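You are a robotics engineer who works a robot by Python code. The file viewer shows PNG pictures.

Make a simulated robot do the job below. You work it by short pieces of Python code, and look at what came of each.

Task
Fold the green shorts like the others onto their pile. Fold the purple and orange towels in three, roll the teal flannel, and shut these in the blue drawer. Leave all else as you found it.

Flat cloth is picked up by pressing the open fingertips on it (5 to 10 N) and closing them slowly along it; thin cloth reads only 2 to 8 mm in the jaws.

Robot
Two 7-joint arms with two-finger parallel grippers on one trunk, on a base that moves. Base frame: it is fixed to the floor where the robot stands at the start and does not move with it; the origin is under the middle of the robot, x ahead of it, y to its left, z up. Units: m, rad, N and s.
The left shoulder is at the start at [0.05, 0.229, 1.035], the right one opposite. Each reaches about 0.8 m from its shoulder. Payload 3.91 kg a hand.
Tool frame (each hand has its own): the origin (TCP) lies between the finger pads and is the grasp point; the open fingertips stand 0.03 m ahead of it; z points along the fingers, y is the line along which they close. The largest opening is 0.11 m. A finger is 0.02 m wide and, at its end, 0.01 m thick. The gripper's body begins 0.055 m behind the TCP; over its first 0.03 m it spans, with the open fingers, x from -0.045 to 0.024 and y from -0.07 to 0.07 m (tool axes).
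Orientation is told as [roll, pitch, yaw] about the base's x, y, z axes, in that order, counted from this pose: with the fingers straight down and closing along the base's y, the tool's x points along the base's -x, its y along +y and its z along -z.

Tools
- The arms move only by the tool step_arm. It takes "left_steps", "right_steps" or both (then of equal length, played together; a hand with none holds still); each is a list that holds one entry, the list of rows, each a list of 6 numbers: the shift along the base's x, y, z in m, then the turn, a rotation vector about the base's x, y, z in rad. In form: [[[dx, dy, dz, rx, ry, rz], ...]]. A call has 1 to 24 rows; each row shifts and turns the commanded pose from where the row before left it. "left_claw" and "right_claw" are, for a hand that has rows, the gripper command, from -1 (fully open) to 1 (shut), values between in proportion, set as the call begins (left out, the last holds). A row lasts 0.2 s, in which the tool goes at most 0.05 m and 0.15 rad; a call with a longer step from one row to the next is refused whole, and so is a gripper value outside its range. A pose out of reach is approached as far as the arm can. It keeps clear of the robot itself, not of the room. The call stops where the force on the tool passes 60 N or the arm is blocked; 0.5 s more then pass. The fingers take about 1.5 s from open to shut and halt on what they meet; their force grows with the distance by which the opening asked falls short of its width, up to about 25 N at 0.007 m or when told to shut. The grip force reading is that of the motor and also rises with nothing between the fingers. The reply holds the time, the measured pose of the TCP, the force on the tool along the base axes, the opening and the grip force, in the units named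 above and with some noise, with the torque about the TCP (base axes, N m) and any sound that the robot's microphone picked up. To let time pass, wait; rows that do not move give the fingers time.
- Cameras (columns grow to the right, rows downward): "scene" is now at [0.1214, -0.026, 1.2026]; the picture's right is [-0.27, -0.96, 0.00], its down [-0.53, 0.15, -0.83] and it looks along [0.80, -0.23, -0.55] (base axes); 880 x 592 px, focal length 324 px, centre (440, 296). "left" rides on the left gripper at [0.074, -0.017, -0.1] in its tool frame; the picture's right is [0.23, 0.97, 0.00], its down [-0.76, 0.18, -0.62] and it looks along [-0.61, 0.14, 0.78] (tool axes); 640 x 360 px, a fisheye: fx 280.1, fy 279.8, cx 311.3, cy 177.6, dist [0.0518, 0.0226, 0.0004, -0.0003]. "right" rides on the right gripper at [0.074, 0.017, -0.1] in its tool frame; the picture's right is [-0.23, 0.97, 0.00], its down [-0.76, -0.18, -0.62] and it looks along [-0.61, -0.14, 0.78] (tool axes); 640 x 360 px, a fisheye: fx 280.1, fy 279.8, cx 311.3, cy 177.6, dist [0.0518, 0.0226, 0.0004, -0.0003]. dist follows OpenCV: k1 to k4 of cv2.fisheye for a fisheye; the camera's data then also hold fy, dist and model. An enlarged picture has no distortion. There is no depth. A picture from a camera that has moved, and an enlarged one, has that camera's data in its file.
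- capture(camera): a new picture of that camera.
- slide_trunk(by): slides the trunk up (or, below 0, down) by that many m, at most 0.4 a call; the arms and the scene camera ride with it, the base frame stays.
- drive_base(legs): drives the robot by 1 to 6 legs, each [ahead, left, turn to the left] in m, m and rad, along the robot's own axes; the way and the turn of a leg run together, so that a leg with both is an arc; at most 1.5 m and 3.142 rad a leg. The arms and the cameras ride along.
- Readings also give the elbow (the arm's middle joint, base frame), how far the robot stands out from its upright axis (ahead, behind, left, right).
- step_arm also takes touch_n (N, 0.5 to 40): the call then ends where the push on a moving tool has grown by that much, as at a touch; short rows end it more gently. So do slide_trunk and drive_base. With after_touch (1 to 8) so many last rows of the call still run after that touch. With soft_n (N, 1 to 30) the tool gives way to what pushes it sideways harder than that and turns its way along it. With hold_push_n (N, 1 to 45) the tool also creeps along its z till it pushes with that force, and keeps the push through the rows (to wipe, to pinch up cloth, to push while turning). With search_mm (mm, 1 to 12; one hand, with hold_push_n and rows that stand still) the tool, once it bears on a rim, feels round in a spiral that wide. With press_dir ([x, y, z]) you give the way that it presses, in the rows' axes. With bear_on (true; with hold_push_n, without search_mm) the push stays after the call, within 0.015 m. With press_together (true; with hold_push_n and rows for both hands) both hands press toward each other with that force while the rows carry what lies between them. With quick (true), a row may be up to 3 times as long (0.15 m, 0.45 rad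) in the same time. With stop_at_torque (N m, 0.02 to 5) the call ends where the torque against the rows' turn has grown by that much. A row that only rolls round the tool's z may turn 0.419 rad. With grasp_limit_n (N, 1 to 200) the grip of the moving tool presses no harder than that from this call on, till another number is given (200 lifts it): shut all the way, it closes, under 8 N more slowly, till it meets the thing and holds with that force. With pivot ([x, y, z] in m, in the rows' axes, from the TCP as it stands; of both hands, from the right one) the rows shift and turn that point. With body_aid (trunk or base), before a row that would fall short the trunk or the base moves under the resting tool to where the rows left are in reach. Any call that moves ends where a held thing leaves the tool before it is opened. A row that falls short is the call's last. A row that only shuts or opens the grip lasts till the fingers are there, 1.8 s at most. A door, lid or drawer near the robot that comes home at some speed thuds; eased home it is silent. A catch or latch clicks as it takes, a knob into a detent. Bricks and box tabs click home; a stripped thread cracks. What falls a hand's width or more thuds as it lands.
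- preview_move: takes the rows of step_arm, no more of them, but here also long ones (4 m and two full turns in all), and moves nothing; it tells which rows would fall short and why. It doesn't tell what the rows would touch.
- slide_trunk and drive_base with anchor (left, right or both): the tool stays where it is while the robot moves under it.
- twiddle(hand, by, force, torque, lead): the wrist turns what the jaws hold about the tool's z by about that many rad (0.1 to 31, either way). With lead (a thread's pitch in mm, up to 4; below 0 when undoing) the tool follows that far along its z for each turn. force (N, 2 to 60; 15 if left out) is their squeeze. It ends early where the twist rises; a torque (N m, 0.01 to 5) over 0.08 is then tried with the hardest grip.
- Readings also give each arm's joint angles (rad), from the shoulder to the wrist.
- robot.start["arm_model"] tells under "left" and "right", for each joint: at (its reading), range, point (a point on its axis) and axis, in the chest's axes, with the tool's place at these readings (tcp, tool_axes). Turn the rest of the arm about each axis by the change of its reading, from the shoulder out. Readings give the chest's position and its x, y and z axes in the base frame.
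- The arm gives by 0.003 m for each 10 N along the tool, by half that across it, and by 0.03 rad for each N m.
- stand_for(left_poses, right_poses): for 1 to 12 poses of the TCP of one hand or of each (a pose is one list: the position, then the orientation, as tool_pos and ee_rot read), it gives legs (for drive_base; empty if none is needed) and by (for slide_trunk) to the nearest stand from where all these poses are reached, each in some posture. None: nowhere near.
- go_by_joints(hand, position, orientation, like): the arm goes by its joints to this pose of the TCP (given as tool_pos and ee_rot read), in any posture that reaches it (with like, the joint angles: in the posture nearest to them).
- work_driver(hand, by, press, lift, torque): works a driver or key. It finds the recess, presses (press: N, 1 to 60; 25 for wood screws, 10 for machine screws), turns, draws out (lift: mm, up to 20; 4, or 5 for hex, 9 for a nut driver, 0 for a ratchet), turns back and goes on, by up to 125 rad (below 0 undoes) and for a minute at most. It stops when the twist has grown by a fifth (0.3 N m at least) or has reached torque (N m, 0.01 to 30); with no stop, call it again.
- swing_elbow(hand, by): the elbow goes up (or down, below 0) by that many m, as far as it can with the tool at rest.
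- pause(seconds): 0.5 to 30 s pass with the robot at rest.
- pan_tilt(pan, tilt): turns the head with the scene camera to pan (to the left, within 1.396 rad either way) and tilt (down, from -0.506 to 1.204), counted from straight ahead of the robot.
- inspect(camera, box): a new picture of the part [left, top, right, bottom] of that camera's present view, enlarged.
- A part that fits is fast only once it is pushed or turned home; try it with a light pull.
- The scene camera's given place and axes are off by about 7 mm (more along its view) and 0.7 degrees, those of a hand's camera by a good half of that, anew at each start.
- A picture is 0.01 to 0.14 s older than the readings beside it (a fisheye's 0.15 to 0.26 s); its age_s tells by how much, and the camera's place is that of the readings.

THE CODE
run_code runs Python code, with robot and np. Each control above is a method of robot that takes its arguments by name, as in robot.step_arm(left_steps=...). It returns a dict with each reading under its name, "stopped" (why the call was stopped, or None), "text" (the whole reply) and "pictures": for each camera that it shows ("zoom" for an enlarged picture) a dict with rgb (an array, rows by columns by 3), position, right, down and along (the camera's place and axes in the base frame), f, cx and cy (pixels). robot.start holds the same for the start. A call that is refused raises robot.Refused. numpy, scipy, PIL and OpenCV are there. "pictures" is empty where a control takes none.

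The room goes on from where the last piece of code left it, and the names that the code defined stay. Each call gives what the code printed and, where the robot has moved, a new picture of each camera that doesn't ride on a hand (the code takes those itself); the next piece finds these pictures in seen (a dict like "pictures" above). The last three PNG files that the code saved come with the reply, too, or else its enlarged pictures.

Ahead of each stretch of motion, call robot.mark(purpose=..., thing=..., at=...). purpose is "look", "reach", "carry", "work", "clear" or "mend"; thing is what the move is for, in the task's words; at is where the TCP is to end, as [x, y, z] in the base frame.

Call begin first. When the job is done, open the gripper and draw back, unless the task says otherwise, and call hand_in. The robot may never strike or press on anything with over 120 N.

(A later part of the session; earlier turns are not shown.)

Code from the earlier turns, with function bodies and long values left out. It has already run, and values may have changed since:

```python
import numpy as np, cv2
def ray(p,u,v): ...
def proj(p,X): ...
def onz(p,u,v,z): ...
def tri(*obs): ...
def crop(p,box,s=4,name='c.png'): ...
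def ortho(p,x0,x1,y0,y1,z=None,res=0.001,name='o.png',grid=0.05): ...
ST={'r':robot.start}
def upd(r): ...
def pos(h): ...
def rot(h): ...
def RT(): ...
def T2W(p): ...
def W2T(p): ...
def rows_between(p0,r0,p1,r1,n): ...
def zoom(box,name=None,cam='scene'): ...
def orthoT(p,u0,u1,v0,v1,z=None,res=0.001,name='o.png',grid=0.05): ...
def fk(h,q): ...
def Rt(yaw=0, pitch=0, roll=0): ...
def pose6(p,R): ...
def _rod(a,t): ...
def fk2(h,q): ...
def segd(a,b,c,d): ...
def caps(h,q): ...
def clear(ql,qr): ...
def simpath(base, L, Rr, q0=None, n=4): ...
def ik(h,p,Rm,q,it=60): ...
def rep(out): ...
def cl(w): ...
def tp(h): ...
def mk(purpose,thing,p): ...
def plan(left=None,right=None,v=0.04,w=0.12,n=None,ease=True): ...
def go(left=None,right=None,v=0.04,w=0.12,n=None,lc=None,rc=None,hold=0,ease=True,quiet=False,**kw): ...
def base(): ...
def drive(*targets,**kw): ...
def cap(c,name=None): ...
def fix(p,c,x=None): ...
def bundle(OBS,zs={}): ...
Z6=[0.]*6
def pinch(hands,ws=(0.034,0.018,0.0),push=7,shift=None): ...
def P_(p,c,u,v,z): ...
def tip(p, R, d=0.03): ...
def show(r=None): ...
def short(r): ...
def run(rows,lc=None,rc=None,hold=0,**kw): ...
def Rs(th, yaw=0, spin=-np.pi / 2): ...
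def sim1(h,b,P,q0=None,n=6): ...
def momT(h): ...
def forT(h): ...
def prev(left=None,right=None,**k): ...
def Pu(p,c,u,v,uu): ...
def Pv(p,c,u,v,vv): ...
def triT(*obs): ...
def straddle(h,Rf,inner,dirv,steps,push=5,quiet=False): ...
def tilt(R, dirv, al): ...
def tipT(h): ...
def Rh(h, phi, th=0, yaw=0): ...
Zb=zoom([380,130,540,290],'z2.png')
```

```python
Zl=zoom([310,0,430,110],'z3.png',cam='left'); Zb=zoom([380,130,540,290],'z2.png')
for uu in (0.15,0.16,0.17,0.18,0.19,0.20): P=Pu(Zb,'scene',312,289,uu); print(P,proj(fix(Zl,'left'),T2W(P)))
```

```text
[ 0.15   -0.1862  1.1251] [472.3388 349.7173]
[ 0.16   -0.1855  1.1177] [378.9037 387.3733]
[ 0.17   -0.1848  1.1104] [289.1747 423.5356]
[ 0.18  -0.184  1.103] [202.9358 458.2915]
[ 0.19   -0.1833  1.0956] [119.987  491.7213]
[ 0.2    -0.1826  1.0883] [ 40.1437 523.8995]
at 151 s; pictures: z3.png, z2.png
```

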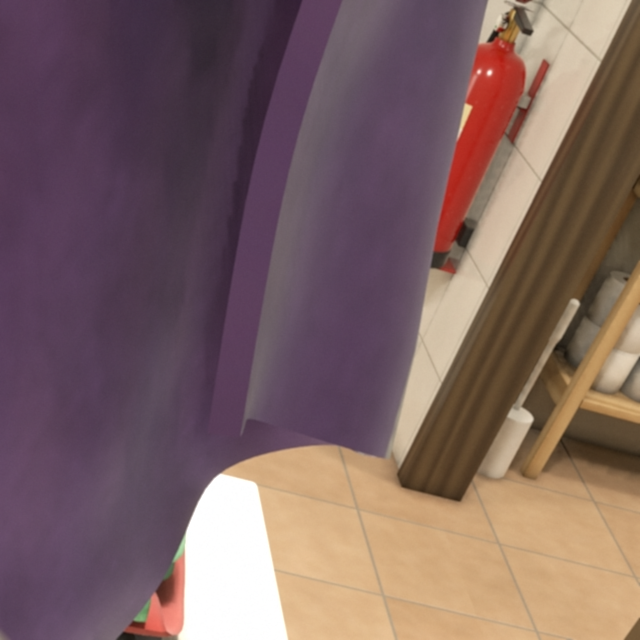

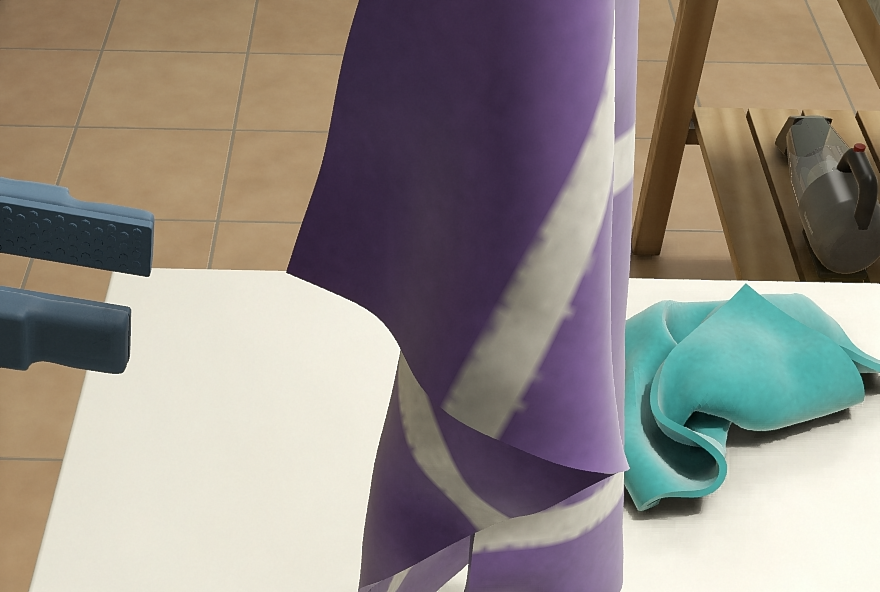

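```python
K1,e=triT((Zb,'scene',287,272),(Zl,'left',242,434)); print(K1,e,np.linalg.norm(K1-tipT('right')))
g=K1+[0.002,-0.033,0.008]
r=go([tip(K1+[0.002,0.015,0.008],Rh('left',1.4)),tip(g,Rh('left',1.4))],None,v=0.025,lc=cl(0.045))
L3=cap('left','l.png'); Zb=zoom([380,130,540,290],'z2.png')
```

```text
[ 0.1777 -0.177   1.1106] [0.0001 0.0001] 0.2196870875546838
left [ 0.1794 -0.1804  1.1237] rpy [-0.03  1.4   1.55] F [-0.2, 0.4, 0.4] gap 0.0455 0.1 q [ 1.2   0.84 -1.21  1.94 -0.72  0.65 -1.06]
right [ 0.206  -0.2719  1.332 ] rpy [ 0.37  0.28 -2.06] F [0.1, 0.0, -0.4] gap 0.0043 25.0 q [ 2.31  0.44 -1.49  1.54 -1.3   1.74  0.16]
stopped None t 152.8
at 153 s; pictures: scene, l.png, z2.png
```

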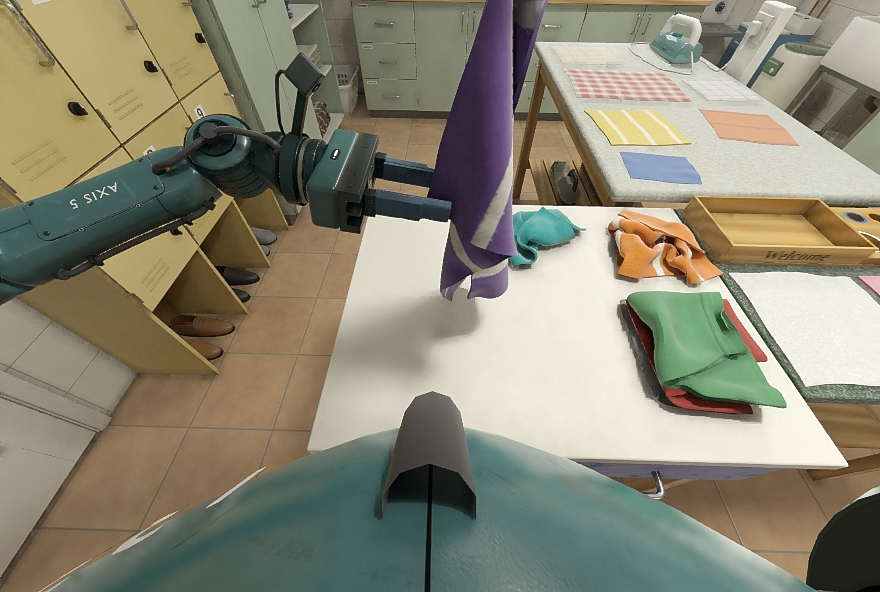

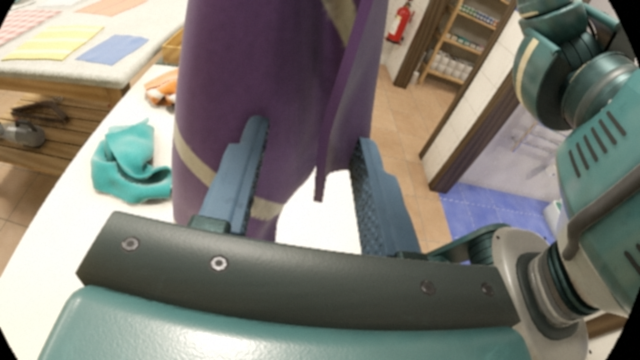

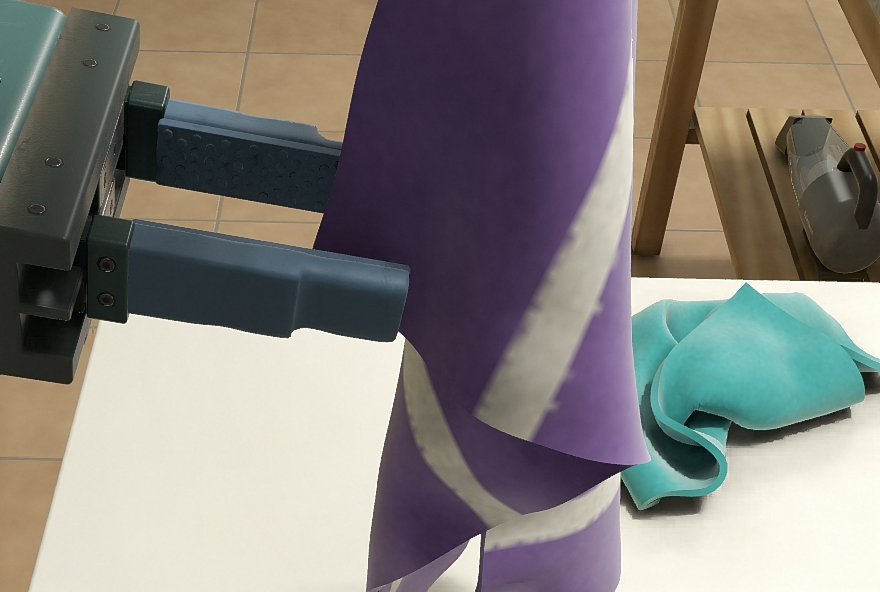

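```python
r=run({'left':[Z6]*4},lc=1.0); print(r['left_finger_gap'],r['left_finger_force'])
mk('work','purple towel',[0.30,-0.185,1.25])
VC=-0.185
Lw=[tip([0.25,-0.125,1.17],Rh('left',1.0,0.1)),tip([0.31,VC+0.10,1.225],Rh('left',0.6,0.25))]
Rw=[tip([0.27,-0.285,1.27],Rh('right',0.5,0.3,-0.3)),tip([0.31,VC-0.10,1.225],Rh('right',0.6,0.25))]
if r['left_finger_gap']>0.0015 and prev(Lw,Rw):
    r=go(Lw,Rw,v=0.03,w=0.1,hold=3)
    L3=cap('left','l.png'); R3=cap('right','r.png'); Zb=zoom([300,0,580,300],'z2.png')
```

```text
0.0029 25.0
10 rows: every row is in reach
left [ 0.3035 -0.0683  1.2485] rpy [-0.3   0.58  1.4 ] F [0.3, 0.5, -0.2] gap 0.0029 24.8 q [ 1.9   0.63 -1.39  1.3  -1.09  1.43 -0.91]
right [ 0.3043 -0.3015  1.2489] rpy [ 0.3   0.58 -1.4 ] F [0.0, 0.1, -0.1] gap 0.0041 25.5 q [ 1.86  0.64 -1.32  1.38 -1.18  1.42 -0.77]
stopped None t 158.5
at 159 s; pictures: scene, l.png, r.png, z2.png
```

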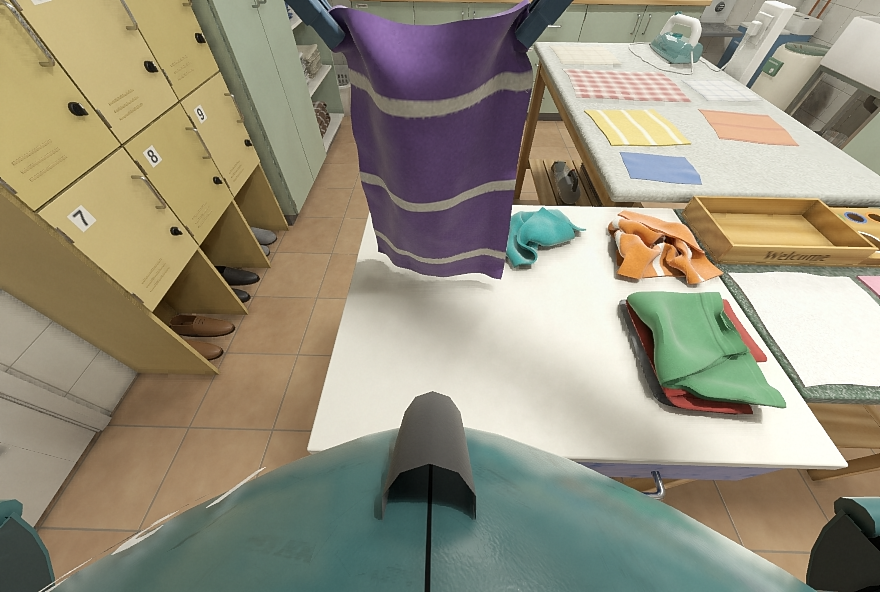

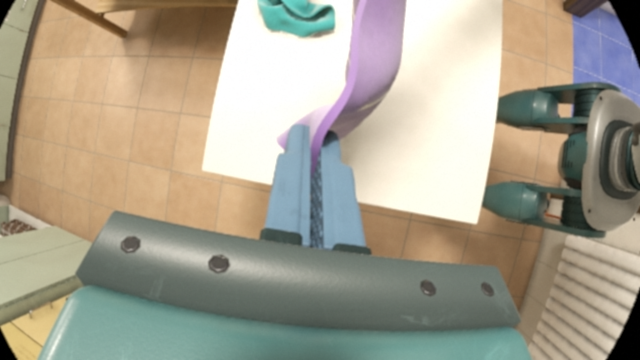

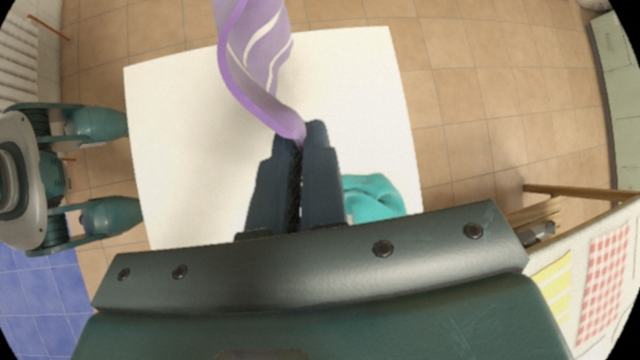

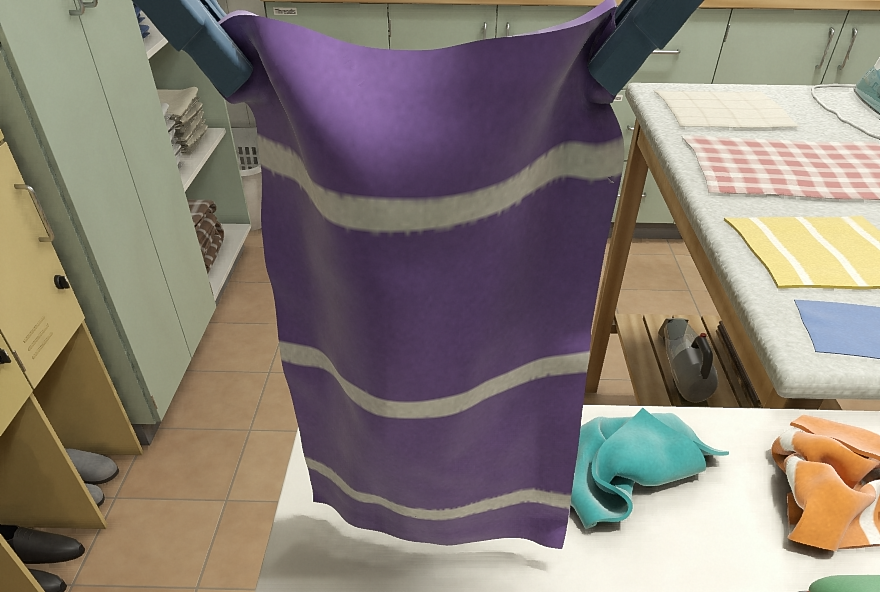

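```python
def both(u,z,hw,phi,th,vc=None,yaw=0):
    vc=VC if vc is None else vc
    d=np.array([-np.sin(yaw),np.cos(yaw),0])*hw
    return tip(np.array([u,vc,z])+d,Rh('left',phi,th,yaw)),tip(np.array([u,vc,z])-d,Rh('right',phi,th,yaw))
def pair(*ws):
    b=[both(*w) for w in ws]; return [x[0] for x in b],[x[1] for x in b]
for z in (0.84,0.86): print(P_(Zb,'scene',313,501,z),P_(Zb,'scene',564,547,z))
Lw,Rw=pair((0.37,1.215,0.11,0.4,0.45),(0.33,1.165,0.11,0.35,0.45),(0.22,1.095,0.11,0.3,0.3),(0.11,1.015,0.11,0.3,0.1))
if prev(Lw,Rw):
    r=go(Lw,Rw,v=0.028)
    L3=cap('left','l.png'); R3=cap('right','r.png'); Zb=zoom([290,150,590,420],'z2.png')
```

```text
[ 0.3751 -0.0603  0.84  ] [ 0.3164 -0.3247  0.84  ]
[ 0.3546 -0.0663  0.86  ] [ 0.2983 -0.3198  0.86  ]
13 rows: every row is in reach
left [ 0.1066 -0.0664  1.0432] rpy [-0.11  0.3   1.54] F [0.6, 0.1, 0.2] gap 0.0029 25.3 q [ 1.79  0.97 -1.66  2.29 -1.43  1.24 -0.3 ]
right [ 0.1067 -0.3043  1.0434] rpy [ 0.1   0.3  -1.54] F [0.0, 0.2, 0.0] gap 0.0041 24.8 q [ 1.74  0.88 -1.61  2.31 -1.48  1.26 -0.12]
stopped None t 165.8
at 166 s; pictures: scene, l.png, r.png, z2.png
```

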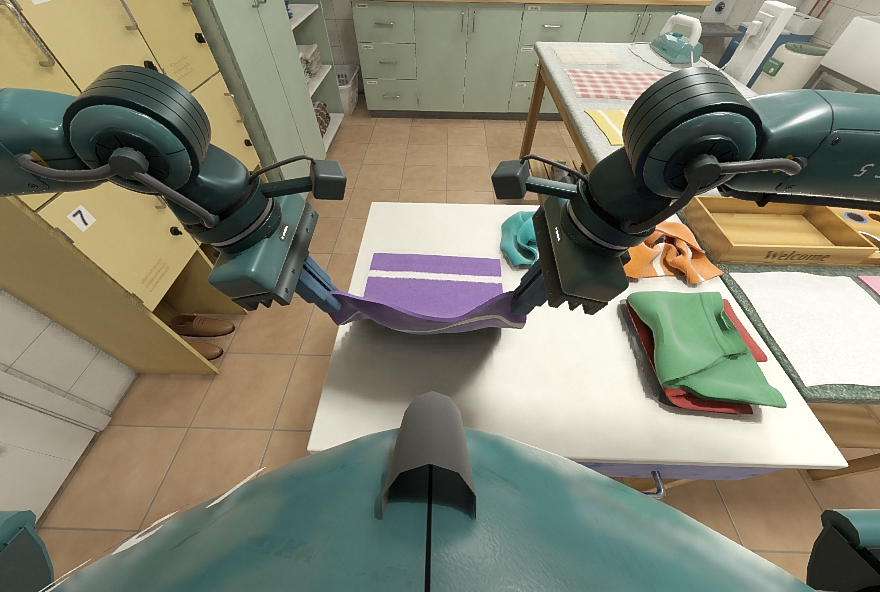

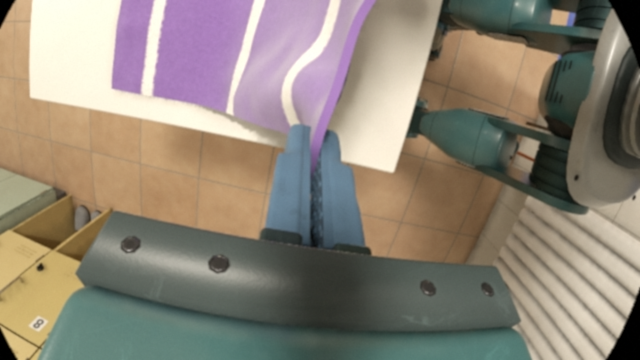

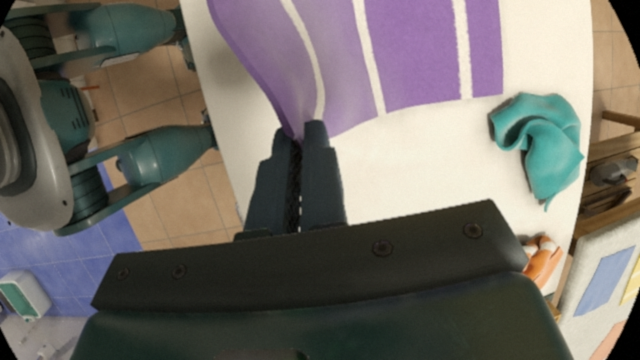

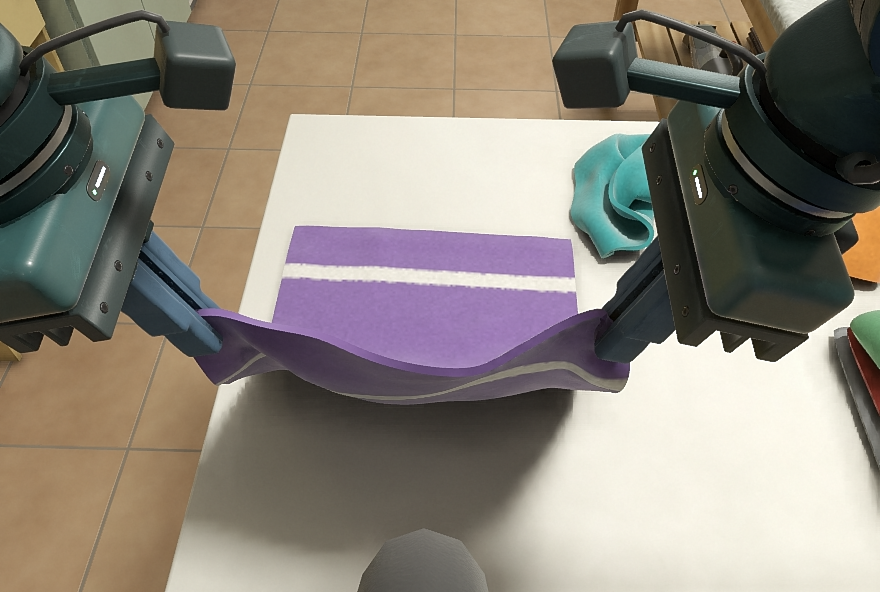

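```python
z=0.820
print('B corners scene',P_(Zb,'scene',295,226,z),P_(Zb,'scene',571,239,z),'stripe1',P_(Zb,'scene',284,270,z),P_(Zb,'scene',576,285,z))
print('left cam B',P_(L3,'left',112,88,z),'s1',P_(L3,'left',147,95,z),'s2',P_(L3,'left',230,113,z))
print('right cam B',P_(R3,'right',503,94,z),'s1',P_(R3,'right',466,98,z),'s2',P_(R3,'right',381,115,z))
print('s3',triT((R3,'right',320,118),(Zb,'scene',624,386)),triT((L3,'left',294,124),(Zb,'scene',222,381)),tipT('left'),tipT('right'))
```

```text
B corners scene [ 0.3974 -0.0502  0.82  ] [ 0.3872 -0.3279  0.82  ] stripe1 [ 0.337  -0.0487  0.82  ] [ 0.3261 -0.327   0.82  ]
left cam B [ 0.3998 -0.0497  0.82  ] s1 [ 0.3383 -0.048   0.82  ] s2 [ 0.2159 -0.0448  0.82  ]
right cam B [ 0.3895 -0.3306  0.82  ] s1 [ 0.3268 -0.3279  0.82  ] s2 [ 0.2042 -0.3301  0.82  ]
s3 (array([ 0.1221, -0.3058,  0.9589]), array([0.0094, 0.0094])) (array([ 0.1252, -0.0682,  0.9485]), array([0.0031, 0.0031])) [ 0.1096 -0.0753  1.0147] [ 0.1094 -0.2954  1.0149]
at 166 s; pictures: none, as the robot has not moved
```

```python
VC=-0.187
Lw,Rw=pair((0.06,0.98,0.115,0.28,-0.1),(0.015,0.945,0.117,0.25,-0.3))
L2w,R2w=pair((0.04,0.925,0.117,0.25,-0.45),(0.105,0.895,0.117,0.25,-0.65),(0.16,0.846,0.117,0.25,-0.75))
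if prev(Lw+L2w,Rw+R2w):
    r=go(Lw,Rw,v=0.025)
    L3=cap('left','l.png'); R3=cap('right','r.png'); Zb=zoom([290,150,590,420],'z2.png')
```

```text
11 rows: every row is in reach
left [ 0.024  -0.0628  0.9732] rpy [0.32 0.24 1.64] F [0.7, 0.2, 0.4] gap 0.0029 25.1 q [ 1.64  0.94 -1.79  2.31 -1.28  1.26 -0.28]
right [ 0.0238 -0.311   0.9725] rpy [-0.31  0.24 -1.65] F [0.3, 0.3, -0.2] gap 0.0041 24.2 q [ 1.58  0.87 -1.73  2.34 -1.35  1.23 -0.1 ]
stopped None t 168.2
at 169 s; pictures: scene, l.png, r.png, z2.png
```

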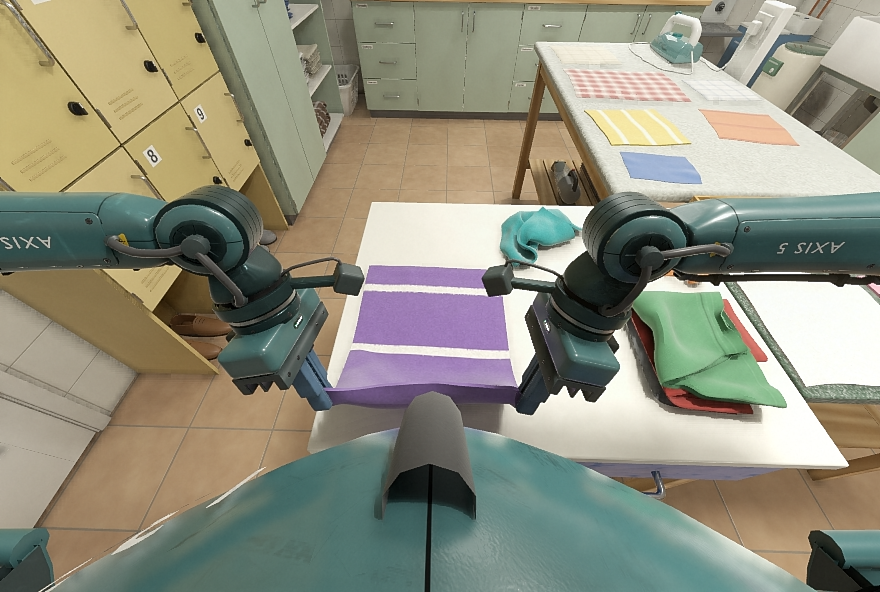

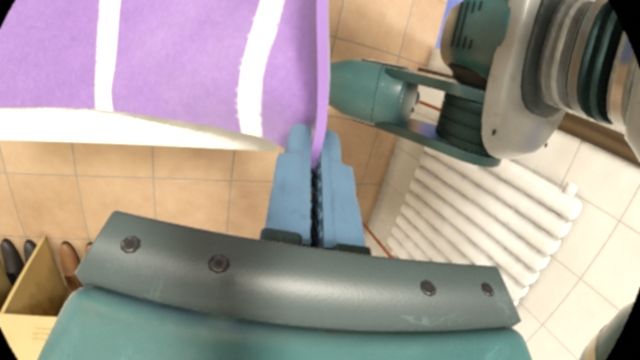

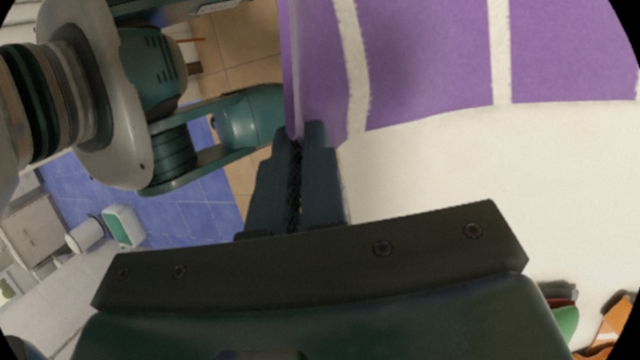

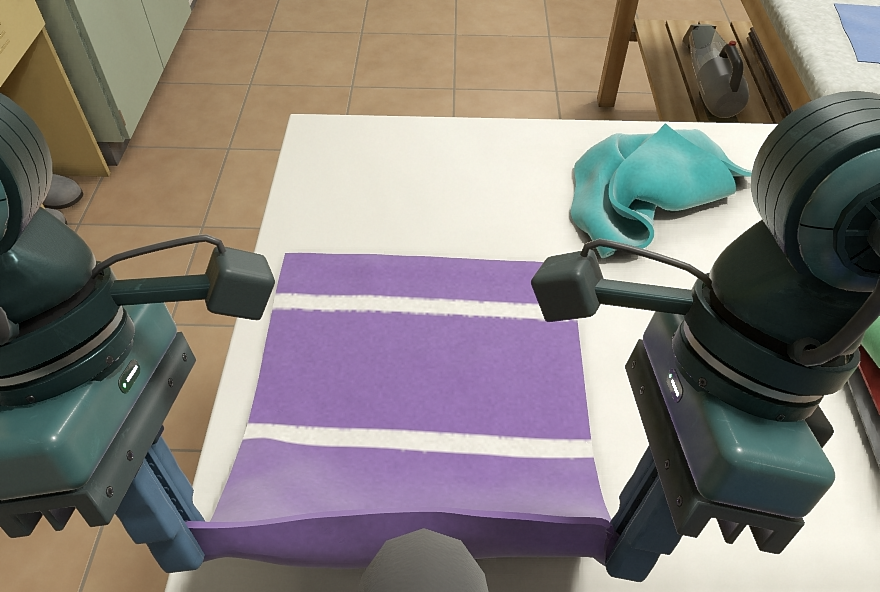

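```python
print('B',P_(Zb,'scene',286,253,z),P_(Zb,'scene',540,262,z),'s2',P_(Zb,'scene',246,431,z),P_(Zb,'scene',593,449,z))
print('L s2',P_(L3,'left',103,110,z),'s3',Pv(L3,'left',250,135,-0.044),'corner',Pv(L3,'left',316,168,-0.046),tipT('left'))
print('R s2',P_(R3,'right',502,104,z),'s3',Pv(R3,'right',356,133,-0.328),'corner',Pv(R3,'right',300,143,-0.325),tipT('right'))
Zl=zoom([220,60,380,220],'z1.png',cam='left'); Zr=zoom([230,60,390,220],'z2.png',cam='right')
```

```text
B [ 0.3593 -0.0472  0.82  ] [ 0.3547 -0.2948  0.82  ] s2 [ 0.1613 -0.0465  0.82  ] [ 0.1528 -0.324   0.82  ]
L s2 [ 0.162  -0.0457  0.82  ] s3 [ 0.0327 -0.044   0.8588] corner [-0.0007 -0.046   0.9229] [ 0.0152 -0.0701  0.9455]
R s2 [ 0.1525 -0.3262  0.82  ] s3 [ 0.027  -0.328   0.8675] corner [-0.0131 -0.325   0.8884] [ 0.0152 -0.3036  0.9447]
at 169 s; pictures: z1.png, z2.png
```

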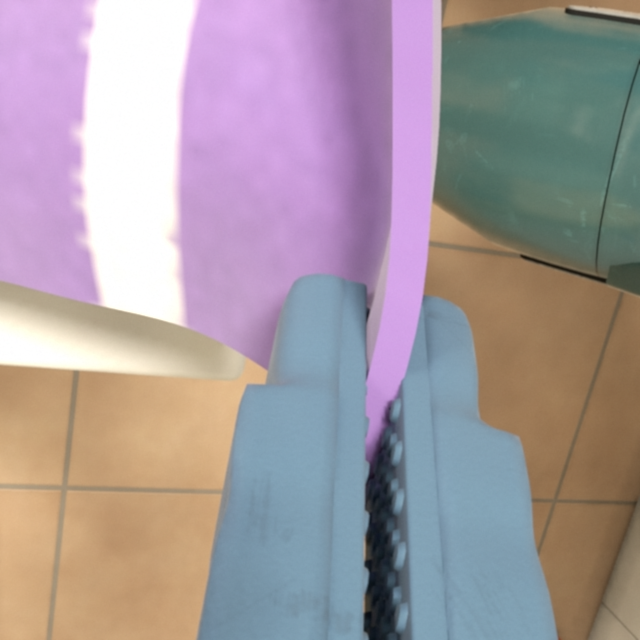

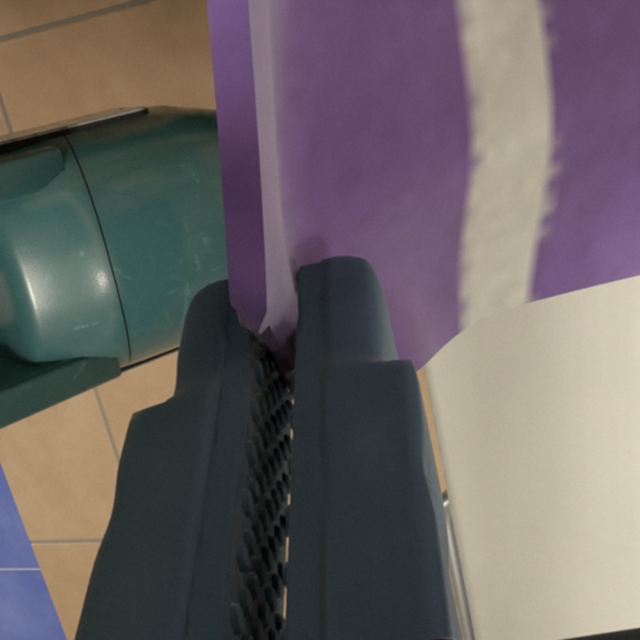

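```python
L2w,R2w=pair((0.045,0.925,0.117,0.25,-0.45),(0.115,0.895,0.117,0.22,-0.65,VC,-0.02),(0.170,0.845,0.117,0.2,-0.75,VC,-0.03))
r=go(L2w,R2w,v=0.022)
L3=cap('left','l.png'); R3=cap('right','r.png'); Zb=zoom([290,190,590,430],'z2.png')
```

```text
left [ 0.1938 -0.0639  0.8661] rpy [0.75 0.15 1.68] F [0.1, 0.2, 0.3] gap 0.0029 24.9 q [ 1.34  0.36 -1.8   1.02 -1.01  1.7  -0.94]
right [ 0.1857 -0.3106  0.8674] rpy [-0.76  0.15 -1.74] F [0.0, 0.4, -0.1] gap 0.0041 25.3 q [ 1.32  0.44 -1.75  1.16 -1.    1.6  -0.78]
stopped None t 171.4
at 171 s; pictures: scene, l.png, r.png, z2.png
```

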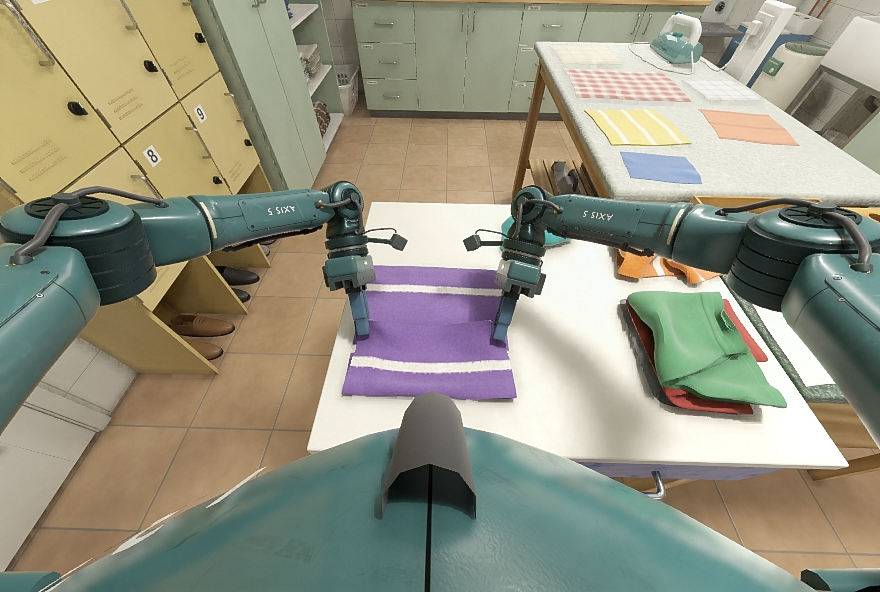

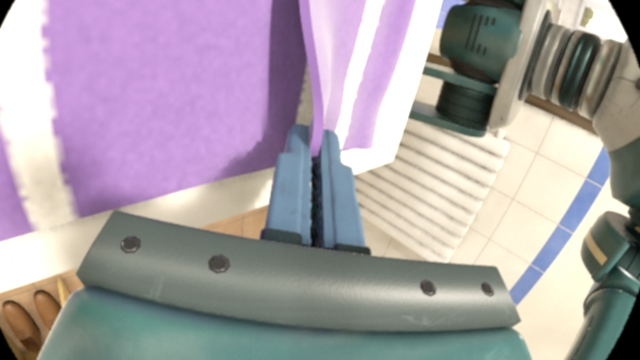

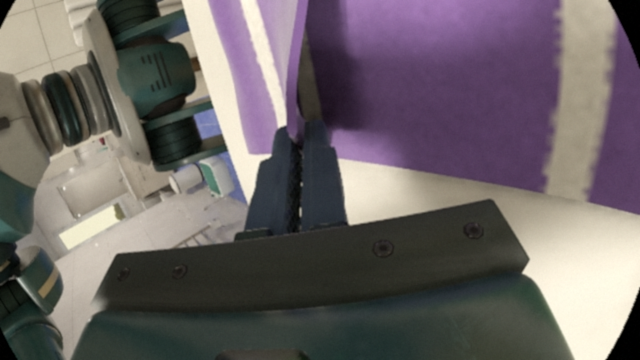

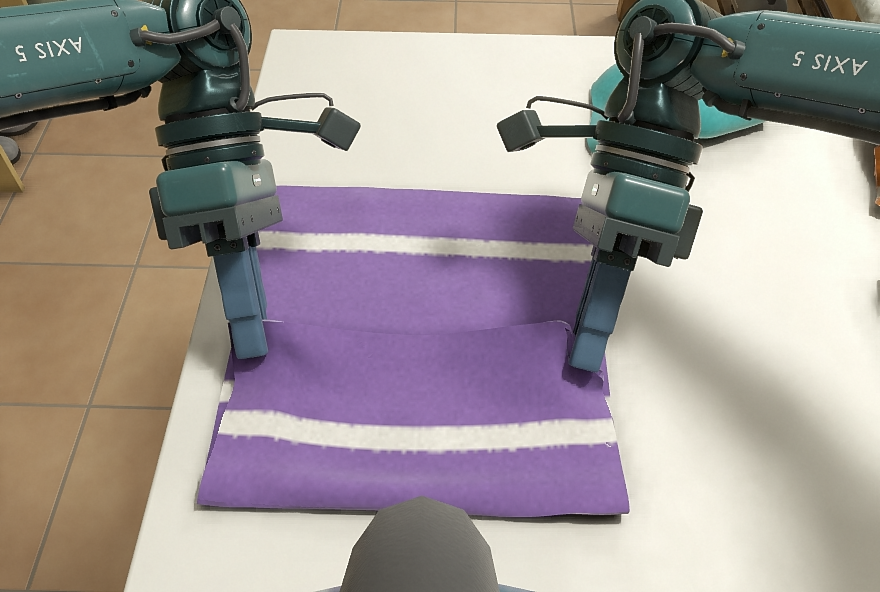

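```python
print('fold',P_(Zb,'scene',199,505,0.826),P_(Zb,'scene',629,512,0.826),P_(Zb,'scene',500,515,0.826))
print('A edge mid',P_(Zb,'scene',420,333,0.834),P_(Zb,'scene',420,333,0.842),'s3',P_(Zb,'scene',420,438,0.834))
print('B',P_(Zb,'scene',285,186,z),P_(Zb,'scene',575,198,z))
print('stripe3 L',triT((L3,'left',346,147),(Zb,'scene',221,422)),'R',triT((R3,'right',270,125),(Zb,'scene',590,432)))
```

```text
fold [ 0.0716 -0.0506  0.826 ] [ 0.0743 -0.3251  0.826 ] [ 0.0702 -0.2428  0.826 ]
A edge mid [ 0.2014 -0.1868  0.834 ] [ 0.1961 -0.1871  0.842 ] s3 [ 0.118  -0.1901  0.834 ]
B [ 0.3597 -0.063   0.82  ] [ 0.3529 -0.3141  0.82  ]
stripe3 L (array([ 0.1261, -0.0562,  0.8336]), array([0.0006, 0.0006])) R (array([ 0.1247, -0.3025,  0.8352]), array([0.001, 0.001]))
at 171 s; pictures: none, as the robot has not moved
```

```python
r=go(*pair((0.162,0.843,0.117,0.2,-0.75,VC,-0.03)),n=2,quiet=True)
mk('reach','purple towel',[0.338,-0.187,0.85])
r=run({'left':[Z6]*2,'right':[Z6]*2},lc=cl(0.02),rc=cl(0.02))
r=go(*pair((0.205,0.858,0.117,0.2,-0.6,VC,-0.03),(0.27,0.875,0.116,0.15,-0.3,VC,-0.03),(0.338,0.85,0.115,0.12,-0.08,VC,-0.025)),v=0.03,lc=cl(0.046),rc=cl(0.046))
L3=cap('left','l.png'); R3=cap('right','r.png'); Zb=zoom([290,190,590,430],'z2.png')
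```

```text
left [ 0.3432 -0.0686  0.8802] rpy [0.08 0.11 1.55] F [0.4, 0.4, 0.5] gap 0.0458 0.1 q [ 1.46  0.25 -1.82  0.84 -1.33  1.31 -1.07]
right [ 0.3378 -0.3054  0.8799] rpy [-0.08  0.12 -1.6 ] F [0.0, 0.3, 0.0] gap 0.0461 0.1 q [ 1.45  0.31 -1.77  0.98 -1.39  1.29 -0.87]
stopped None t 175.4
at 175 s; pictures: scene, l.png, r.png, z2.png
```

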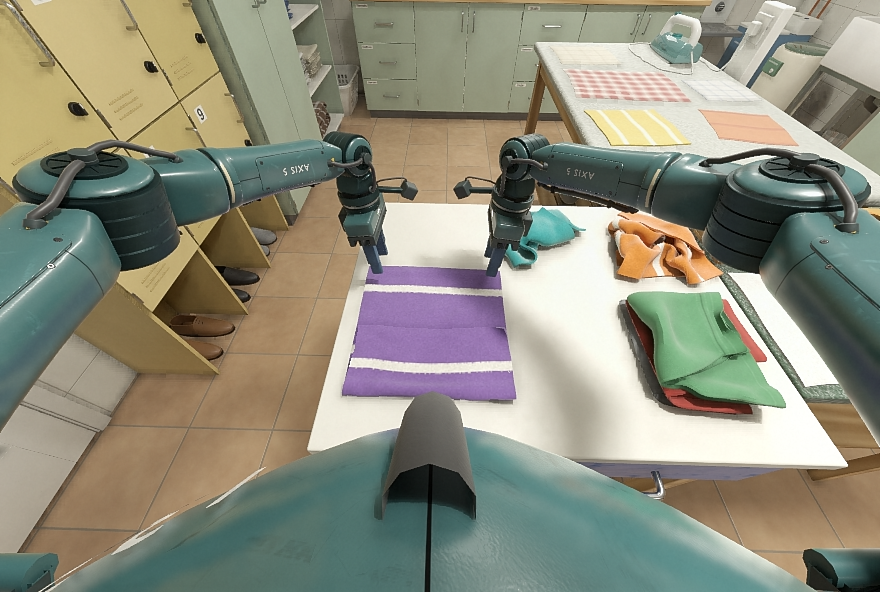

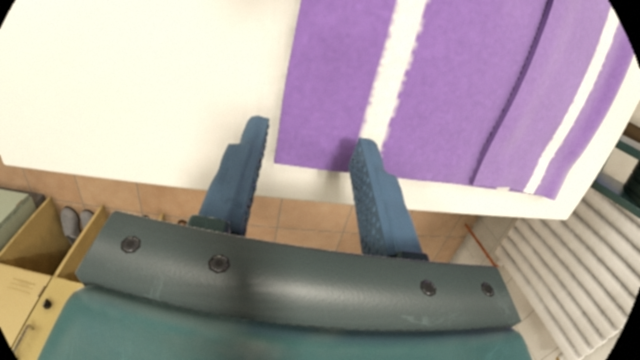

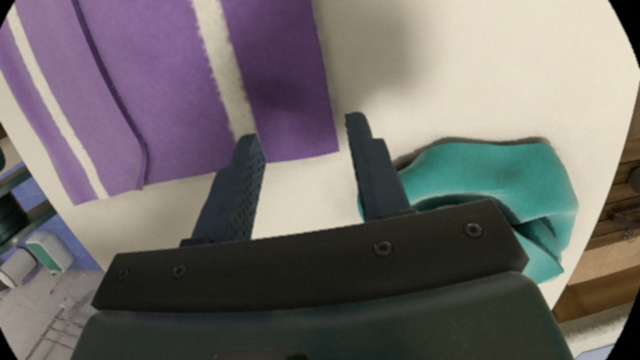

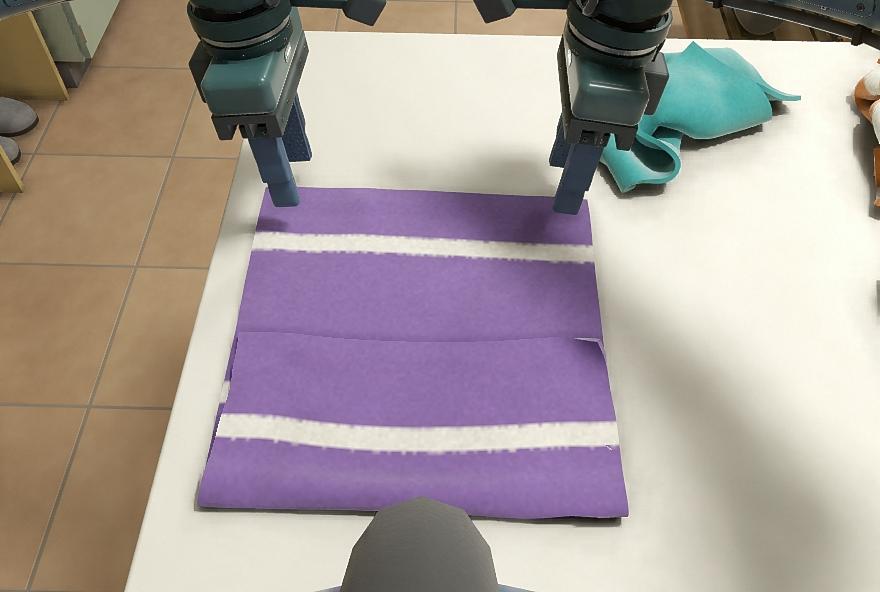

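```python
print(P_(L3,'left',274,162,z),P_(L3,'left',283,100,z),P_(R3,'right',339,151,z),P_(R3,'right',328,90,z))
print('A edge',P_(L3,'left',474,185,0.824),P_(R3,'right',143,188,0.824),'fold',P_(L3,'left',555,199,0.825),P_(R3,'right',74,205,0.825))
def straddle2(spec,steps,push=5):
    # spec: hand -> (R level, dirv); the inner fingertip stays where it is
    st={}
    for h,(R,dv) in spec.items():
        dv=np.array(dv,float); t=tipT(h); g=ST['r'][h+'_finger_gap']
        st[h]=[tp(h),rot(h),t-g/2*dv,dv,R]
    for g,al,cmd in steps:
        a={}
        for h,s in st.items():
            c=s[2]+g/2*np.cos(al)*s[3]; p1,R1_=tip(c,tilt(s[4],s[3],al))
            a[h+'_steps']=[rows_between(T2W(s[0]),s[1],T2W(p1),R1_,1)+([Z6]*2 if cmd==0 else [])]; a[h+'_claw']=cl(cmd); s[0],s[1]=p1,R1_
        r=upd(robot.step_arm(**a,hold_push_n=push,press_dir=[0,0,-1]))
        print([(h,r[h+'_finger_gap'],r[h+'_finger_force'],round(tipT(h)[2],4),r[h+'_ft_force'][2]) for h in st],r['stopped'])
    return r
def touchdown(L,Rr,push=5,n=6):
    r=go(L,Rr,n=n,ease=False,touch_n=2.5,quiet=True)
    a={h+'_steps':[[Z6]*3] for h,x in (('left',L),('right',Rr)) if x}
    r=upd(robot.step_arm(**a,hold_push_n=push,press_dir=[0,0,-1]))
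    for h,x in (('left',L),('right',Rr)):
        if x: print(h,tipT(h),forT(h),momT(h))
r=go(*pair((0.338,0.832,0.115,0.12,-0.08,VC,-0.025)),n=2,quiet=True)
touchdown(*pair((0.338,0.812,0.115,0.12,-0.08,VC,-0.025)))
dv=[1,-0.025,0]
straddle2({h:(Rh(h,0.12,0,-0.025),dv) for h in ('left','right')},[(0.036,0.1,0.036),(0.026,0.13,0.026),(0.016,0.17,0.016),(0.007,0.2,0.0)])
L3=cap('left','l.png'); R3=cap('right','r.png'); Zb=zoom([290,190,590,430],'z2.png')
```

```text
[ 0.3584 -0.0403  0.82  ] [ 0.359  -0.0839  0.82  ] [ 0.3513 -0.3293  0.82  ] [ 0.3532 -0.2869  0.82  ]
A edge [ 0.1944 -0.0454  0.824 ] [ 0.1812 -0.3277  0.824 ] fold [ 0.067  -0.0436  0.825 ] [ 0.0641 -0.3306  0.825 ]
left [ 0.3409 -0.0716  0.8229] [-0.1468  1.7968  4.3   ] [0.0099 0.0014 0.03  ]
right [ 0.3354 -0.3018  0.8196] [-1.3596 -0.3893  5.4   ] [-0.0611 -0.069  -0.01  ]
[('left', 0.0365, 1.3, np.float64(0.823), 4.4), ('right', 0.0365, 1.8, np.float64(0.8194), 5.0)] None
[('left', 0.0246, 0.1, np.float64(0.8228), 6.7), ('right', 0.0249, 1.4, np.float64(0.8196), 4.7)] None
[('left', 0.0151, 0.9, np.float64(0.823), 4.3), ('right', 0.0157, 1.0, np.float64(0.8197), 4.8)] None
[('left', 0.0064, 12.7, np.float64(0.8231), 4.3), ('right', 0.0049, 25.5, np.float64(0.8192), 6.3)] None
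at 182 s; pictures: scene, l.png, r.png, z2.png
```

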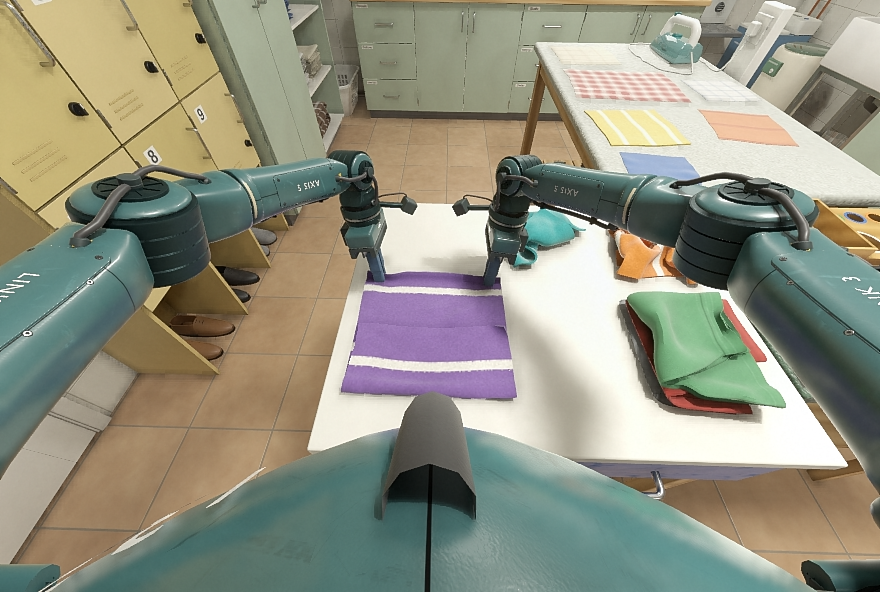

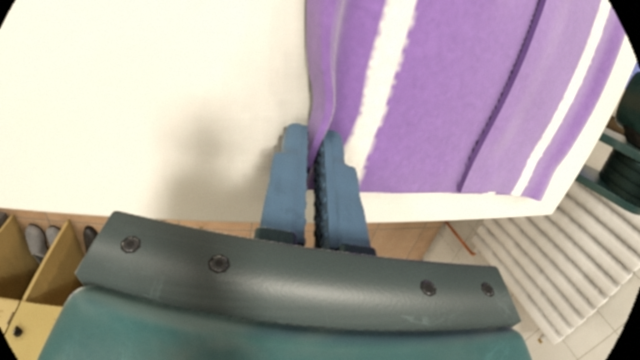

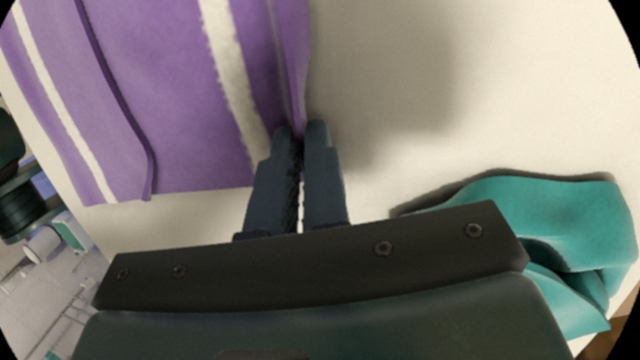

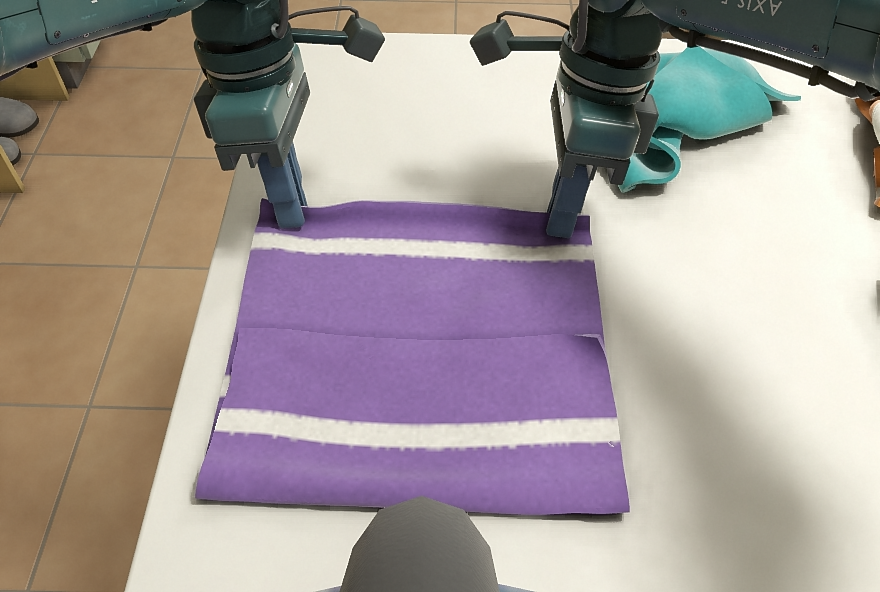

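```python
mk('work','purple towel',[0.09,-0.187,0.87])
Lw,Rw=pair((0.305,0.862,0.115,0.14,0.0,VC,-0.025),(0.235,0.905,0.115,0.2,0.25,VC,-0.02),(0.155,0.89,0.115,0.28,0.55,VC,-0.015),(0.108,0.852,0.115,0.3,0.75,VC,-0.012))
if prev(Lw,Rw):
    r=go(Lw,Rw,v=0.022)
    L3=cap('left','l.png'); R3=cap('right','r.png'); Zb=zoom([290,220,590,440],'z2.png')
```

```text
11 rows: left hand would fall short: row 10, 11 (row 10: joint 5 at its end (1 is at the shoulder); short by 0.017 m and 0.052 rad; another posture of the arm reaches the last pose; with body_aid the robot looks for a place from which the rows are in reach)
right hand would fall short: row 10, 11 (row 10: joint 5 at its end (1 is at the shoulder); short by 0.023 m and 0.07 rad; another posture of the arm reaches the last pose; with body_aid the robot looks for a place from which the rows are in reach)
at 182 s; pictures: scene
```

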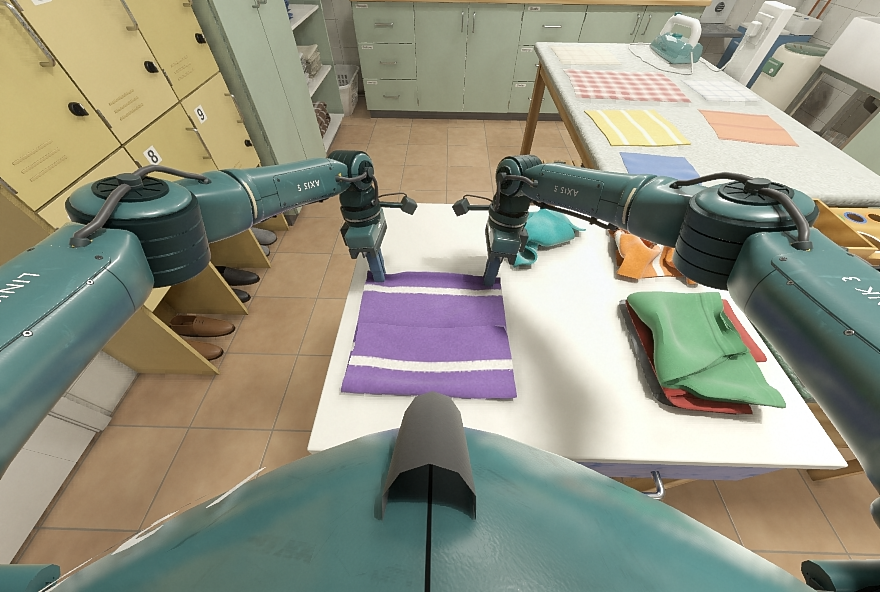

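```python
r=go(*pair((0.308,0.858,0.115,0.14,0.0,VC,-0.025),(0.280,0.892,0.115,0.18,0.25,VC,-0.02)),v=0.022,quiet=True)
b=base(); drive((b[0]-0.125,b[1],b[2]))
Lw,Rw=pair((0.128,0.875,0.115,0.2,0.55,VC,-0.015),(0.108,0.852,0.115,0.2,0.8,VC,-0.012))
if prev(Lw,Rw):
    r=go(Lw,Rw,v=0.02)
    L3=cap('left','l.png'); R3=cap('right','r.png'); Zb=zoom([310,210,570,400],'z2.png')
```

```text
base [-0.3668 -0.207   0.031   1.1862] None 185.3
7 rows: left hand would fall short: row 7 (row 7: joint 5 at its end (1 is at the shoulder); short by 0.004 m and 0.017 rad; another posture of the arm reaches the last pose; with body_aid the robot looks for a place from which the rows are in reach)
right hand would fall short: row 7 (row 7: joint 5 at its end (1 is at the shoulder); short by 0.007 m and 0.035 rad; another posture of the arm reaches the last pose; with body_aid the robot looks for a place from which the rows are in reach)
at 185 s; pictures: scene
```

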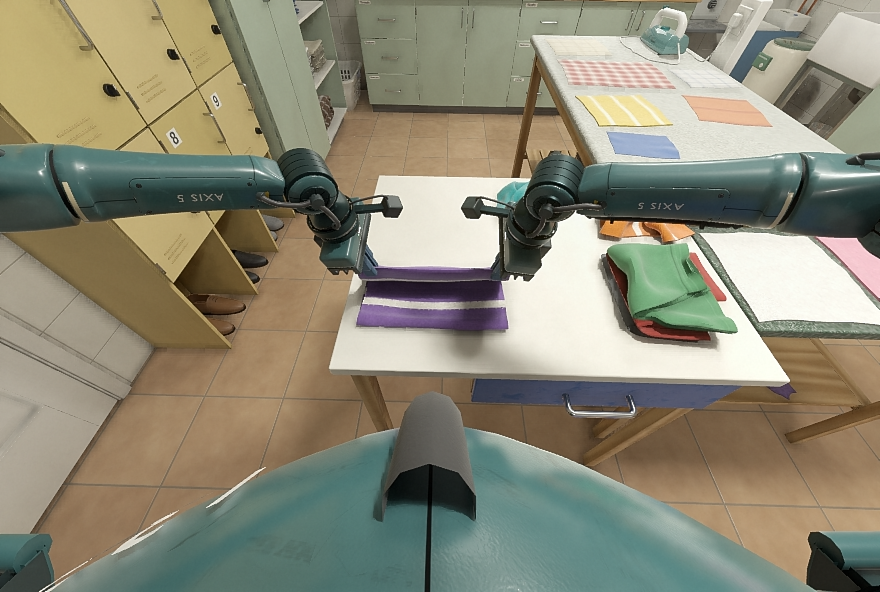

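```python
for ph,th in ((0.1,0.75),(0.1,0.68),(0.1,0.6)):
    Lw,Rw=pair((0.126,0.875,0.115,0.14,th*0.7,VC,-0.015),(0.107,0.850,0.115,ph,th,VC,-0.012))
    L2w,R2w=pair((0.06,0.865,0.115,ph,th-0.1,VC,-0.012))
    if prev(Lw+L2w,Rw+R2w):
        r=go(Lw,Rw,v=0.02)
        L3=cap('left','l.png'); R3=cap('right','r.png'); Zb=zoom([310,210,570,400],'z2.png'); break
```

```text
8 rows: every row is in reach
left [ 0.0879 -0.0694  0.8715] rpy [-0.75  0.07  1.49] F [0.3, -1.1, -0.2] gap 0.0043 24.6 q [ 1.37  0.72 -1.98  2.08 -2.82  1.1   0.18]
right [ 0.085  -0.3042  0.8721] rpy [ 0.75  0.07 -1.52] F [0.4, 1.4, -0.1] gap 0.0043 25.0 q [ 1.38  0.64 -2.    2.1  -2.81  1.24  0.31]
stopped None t 187.3
at 187 s; pictures: scene, l.png, r.png, z2.png
```

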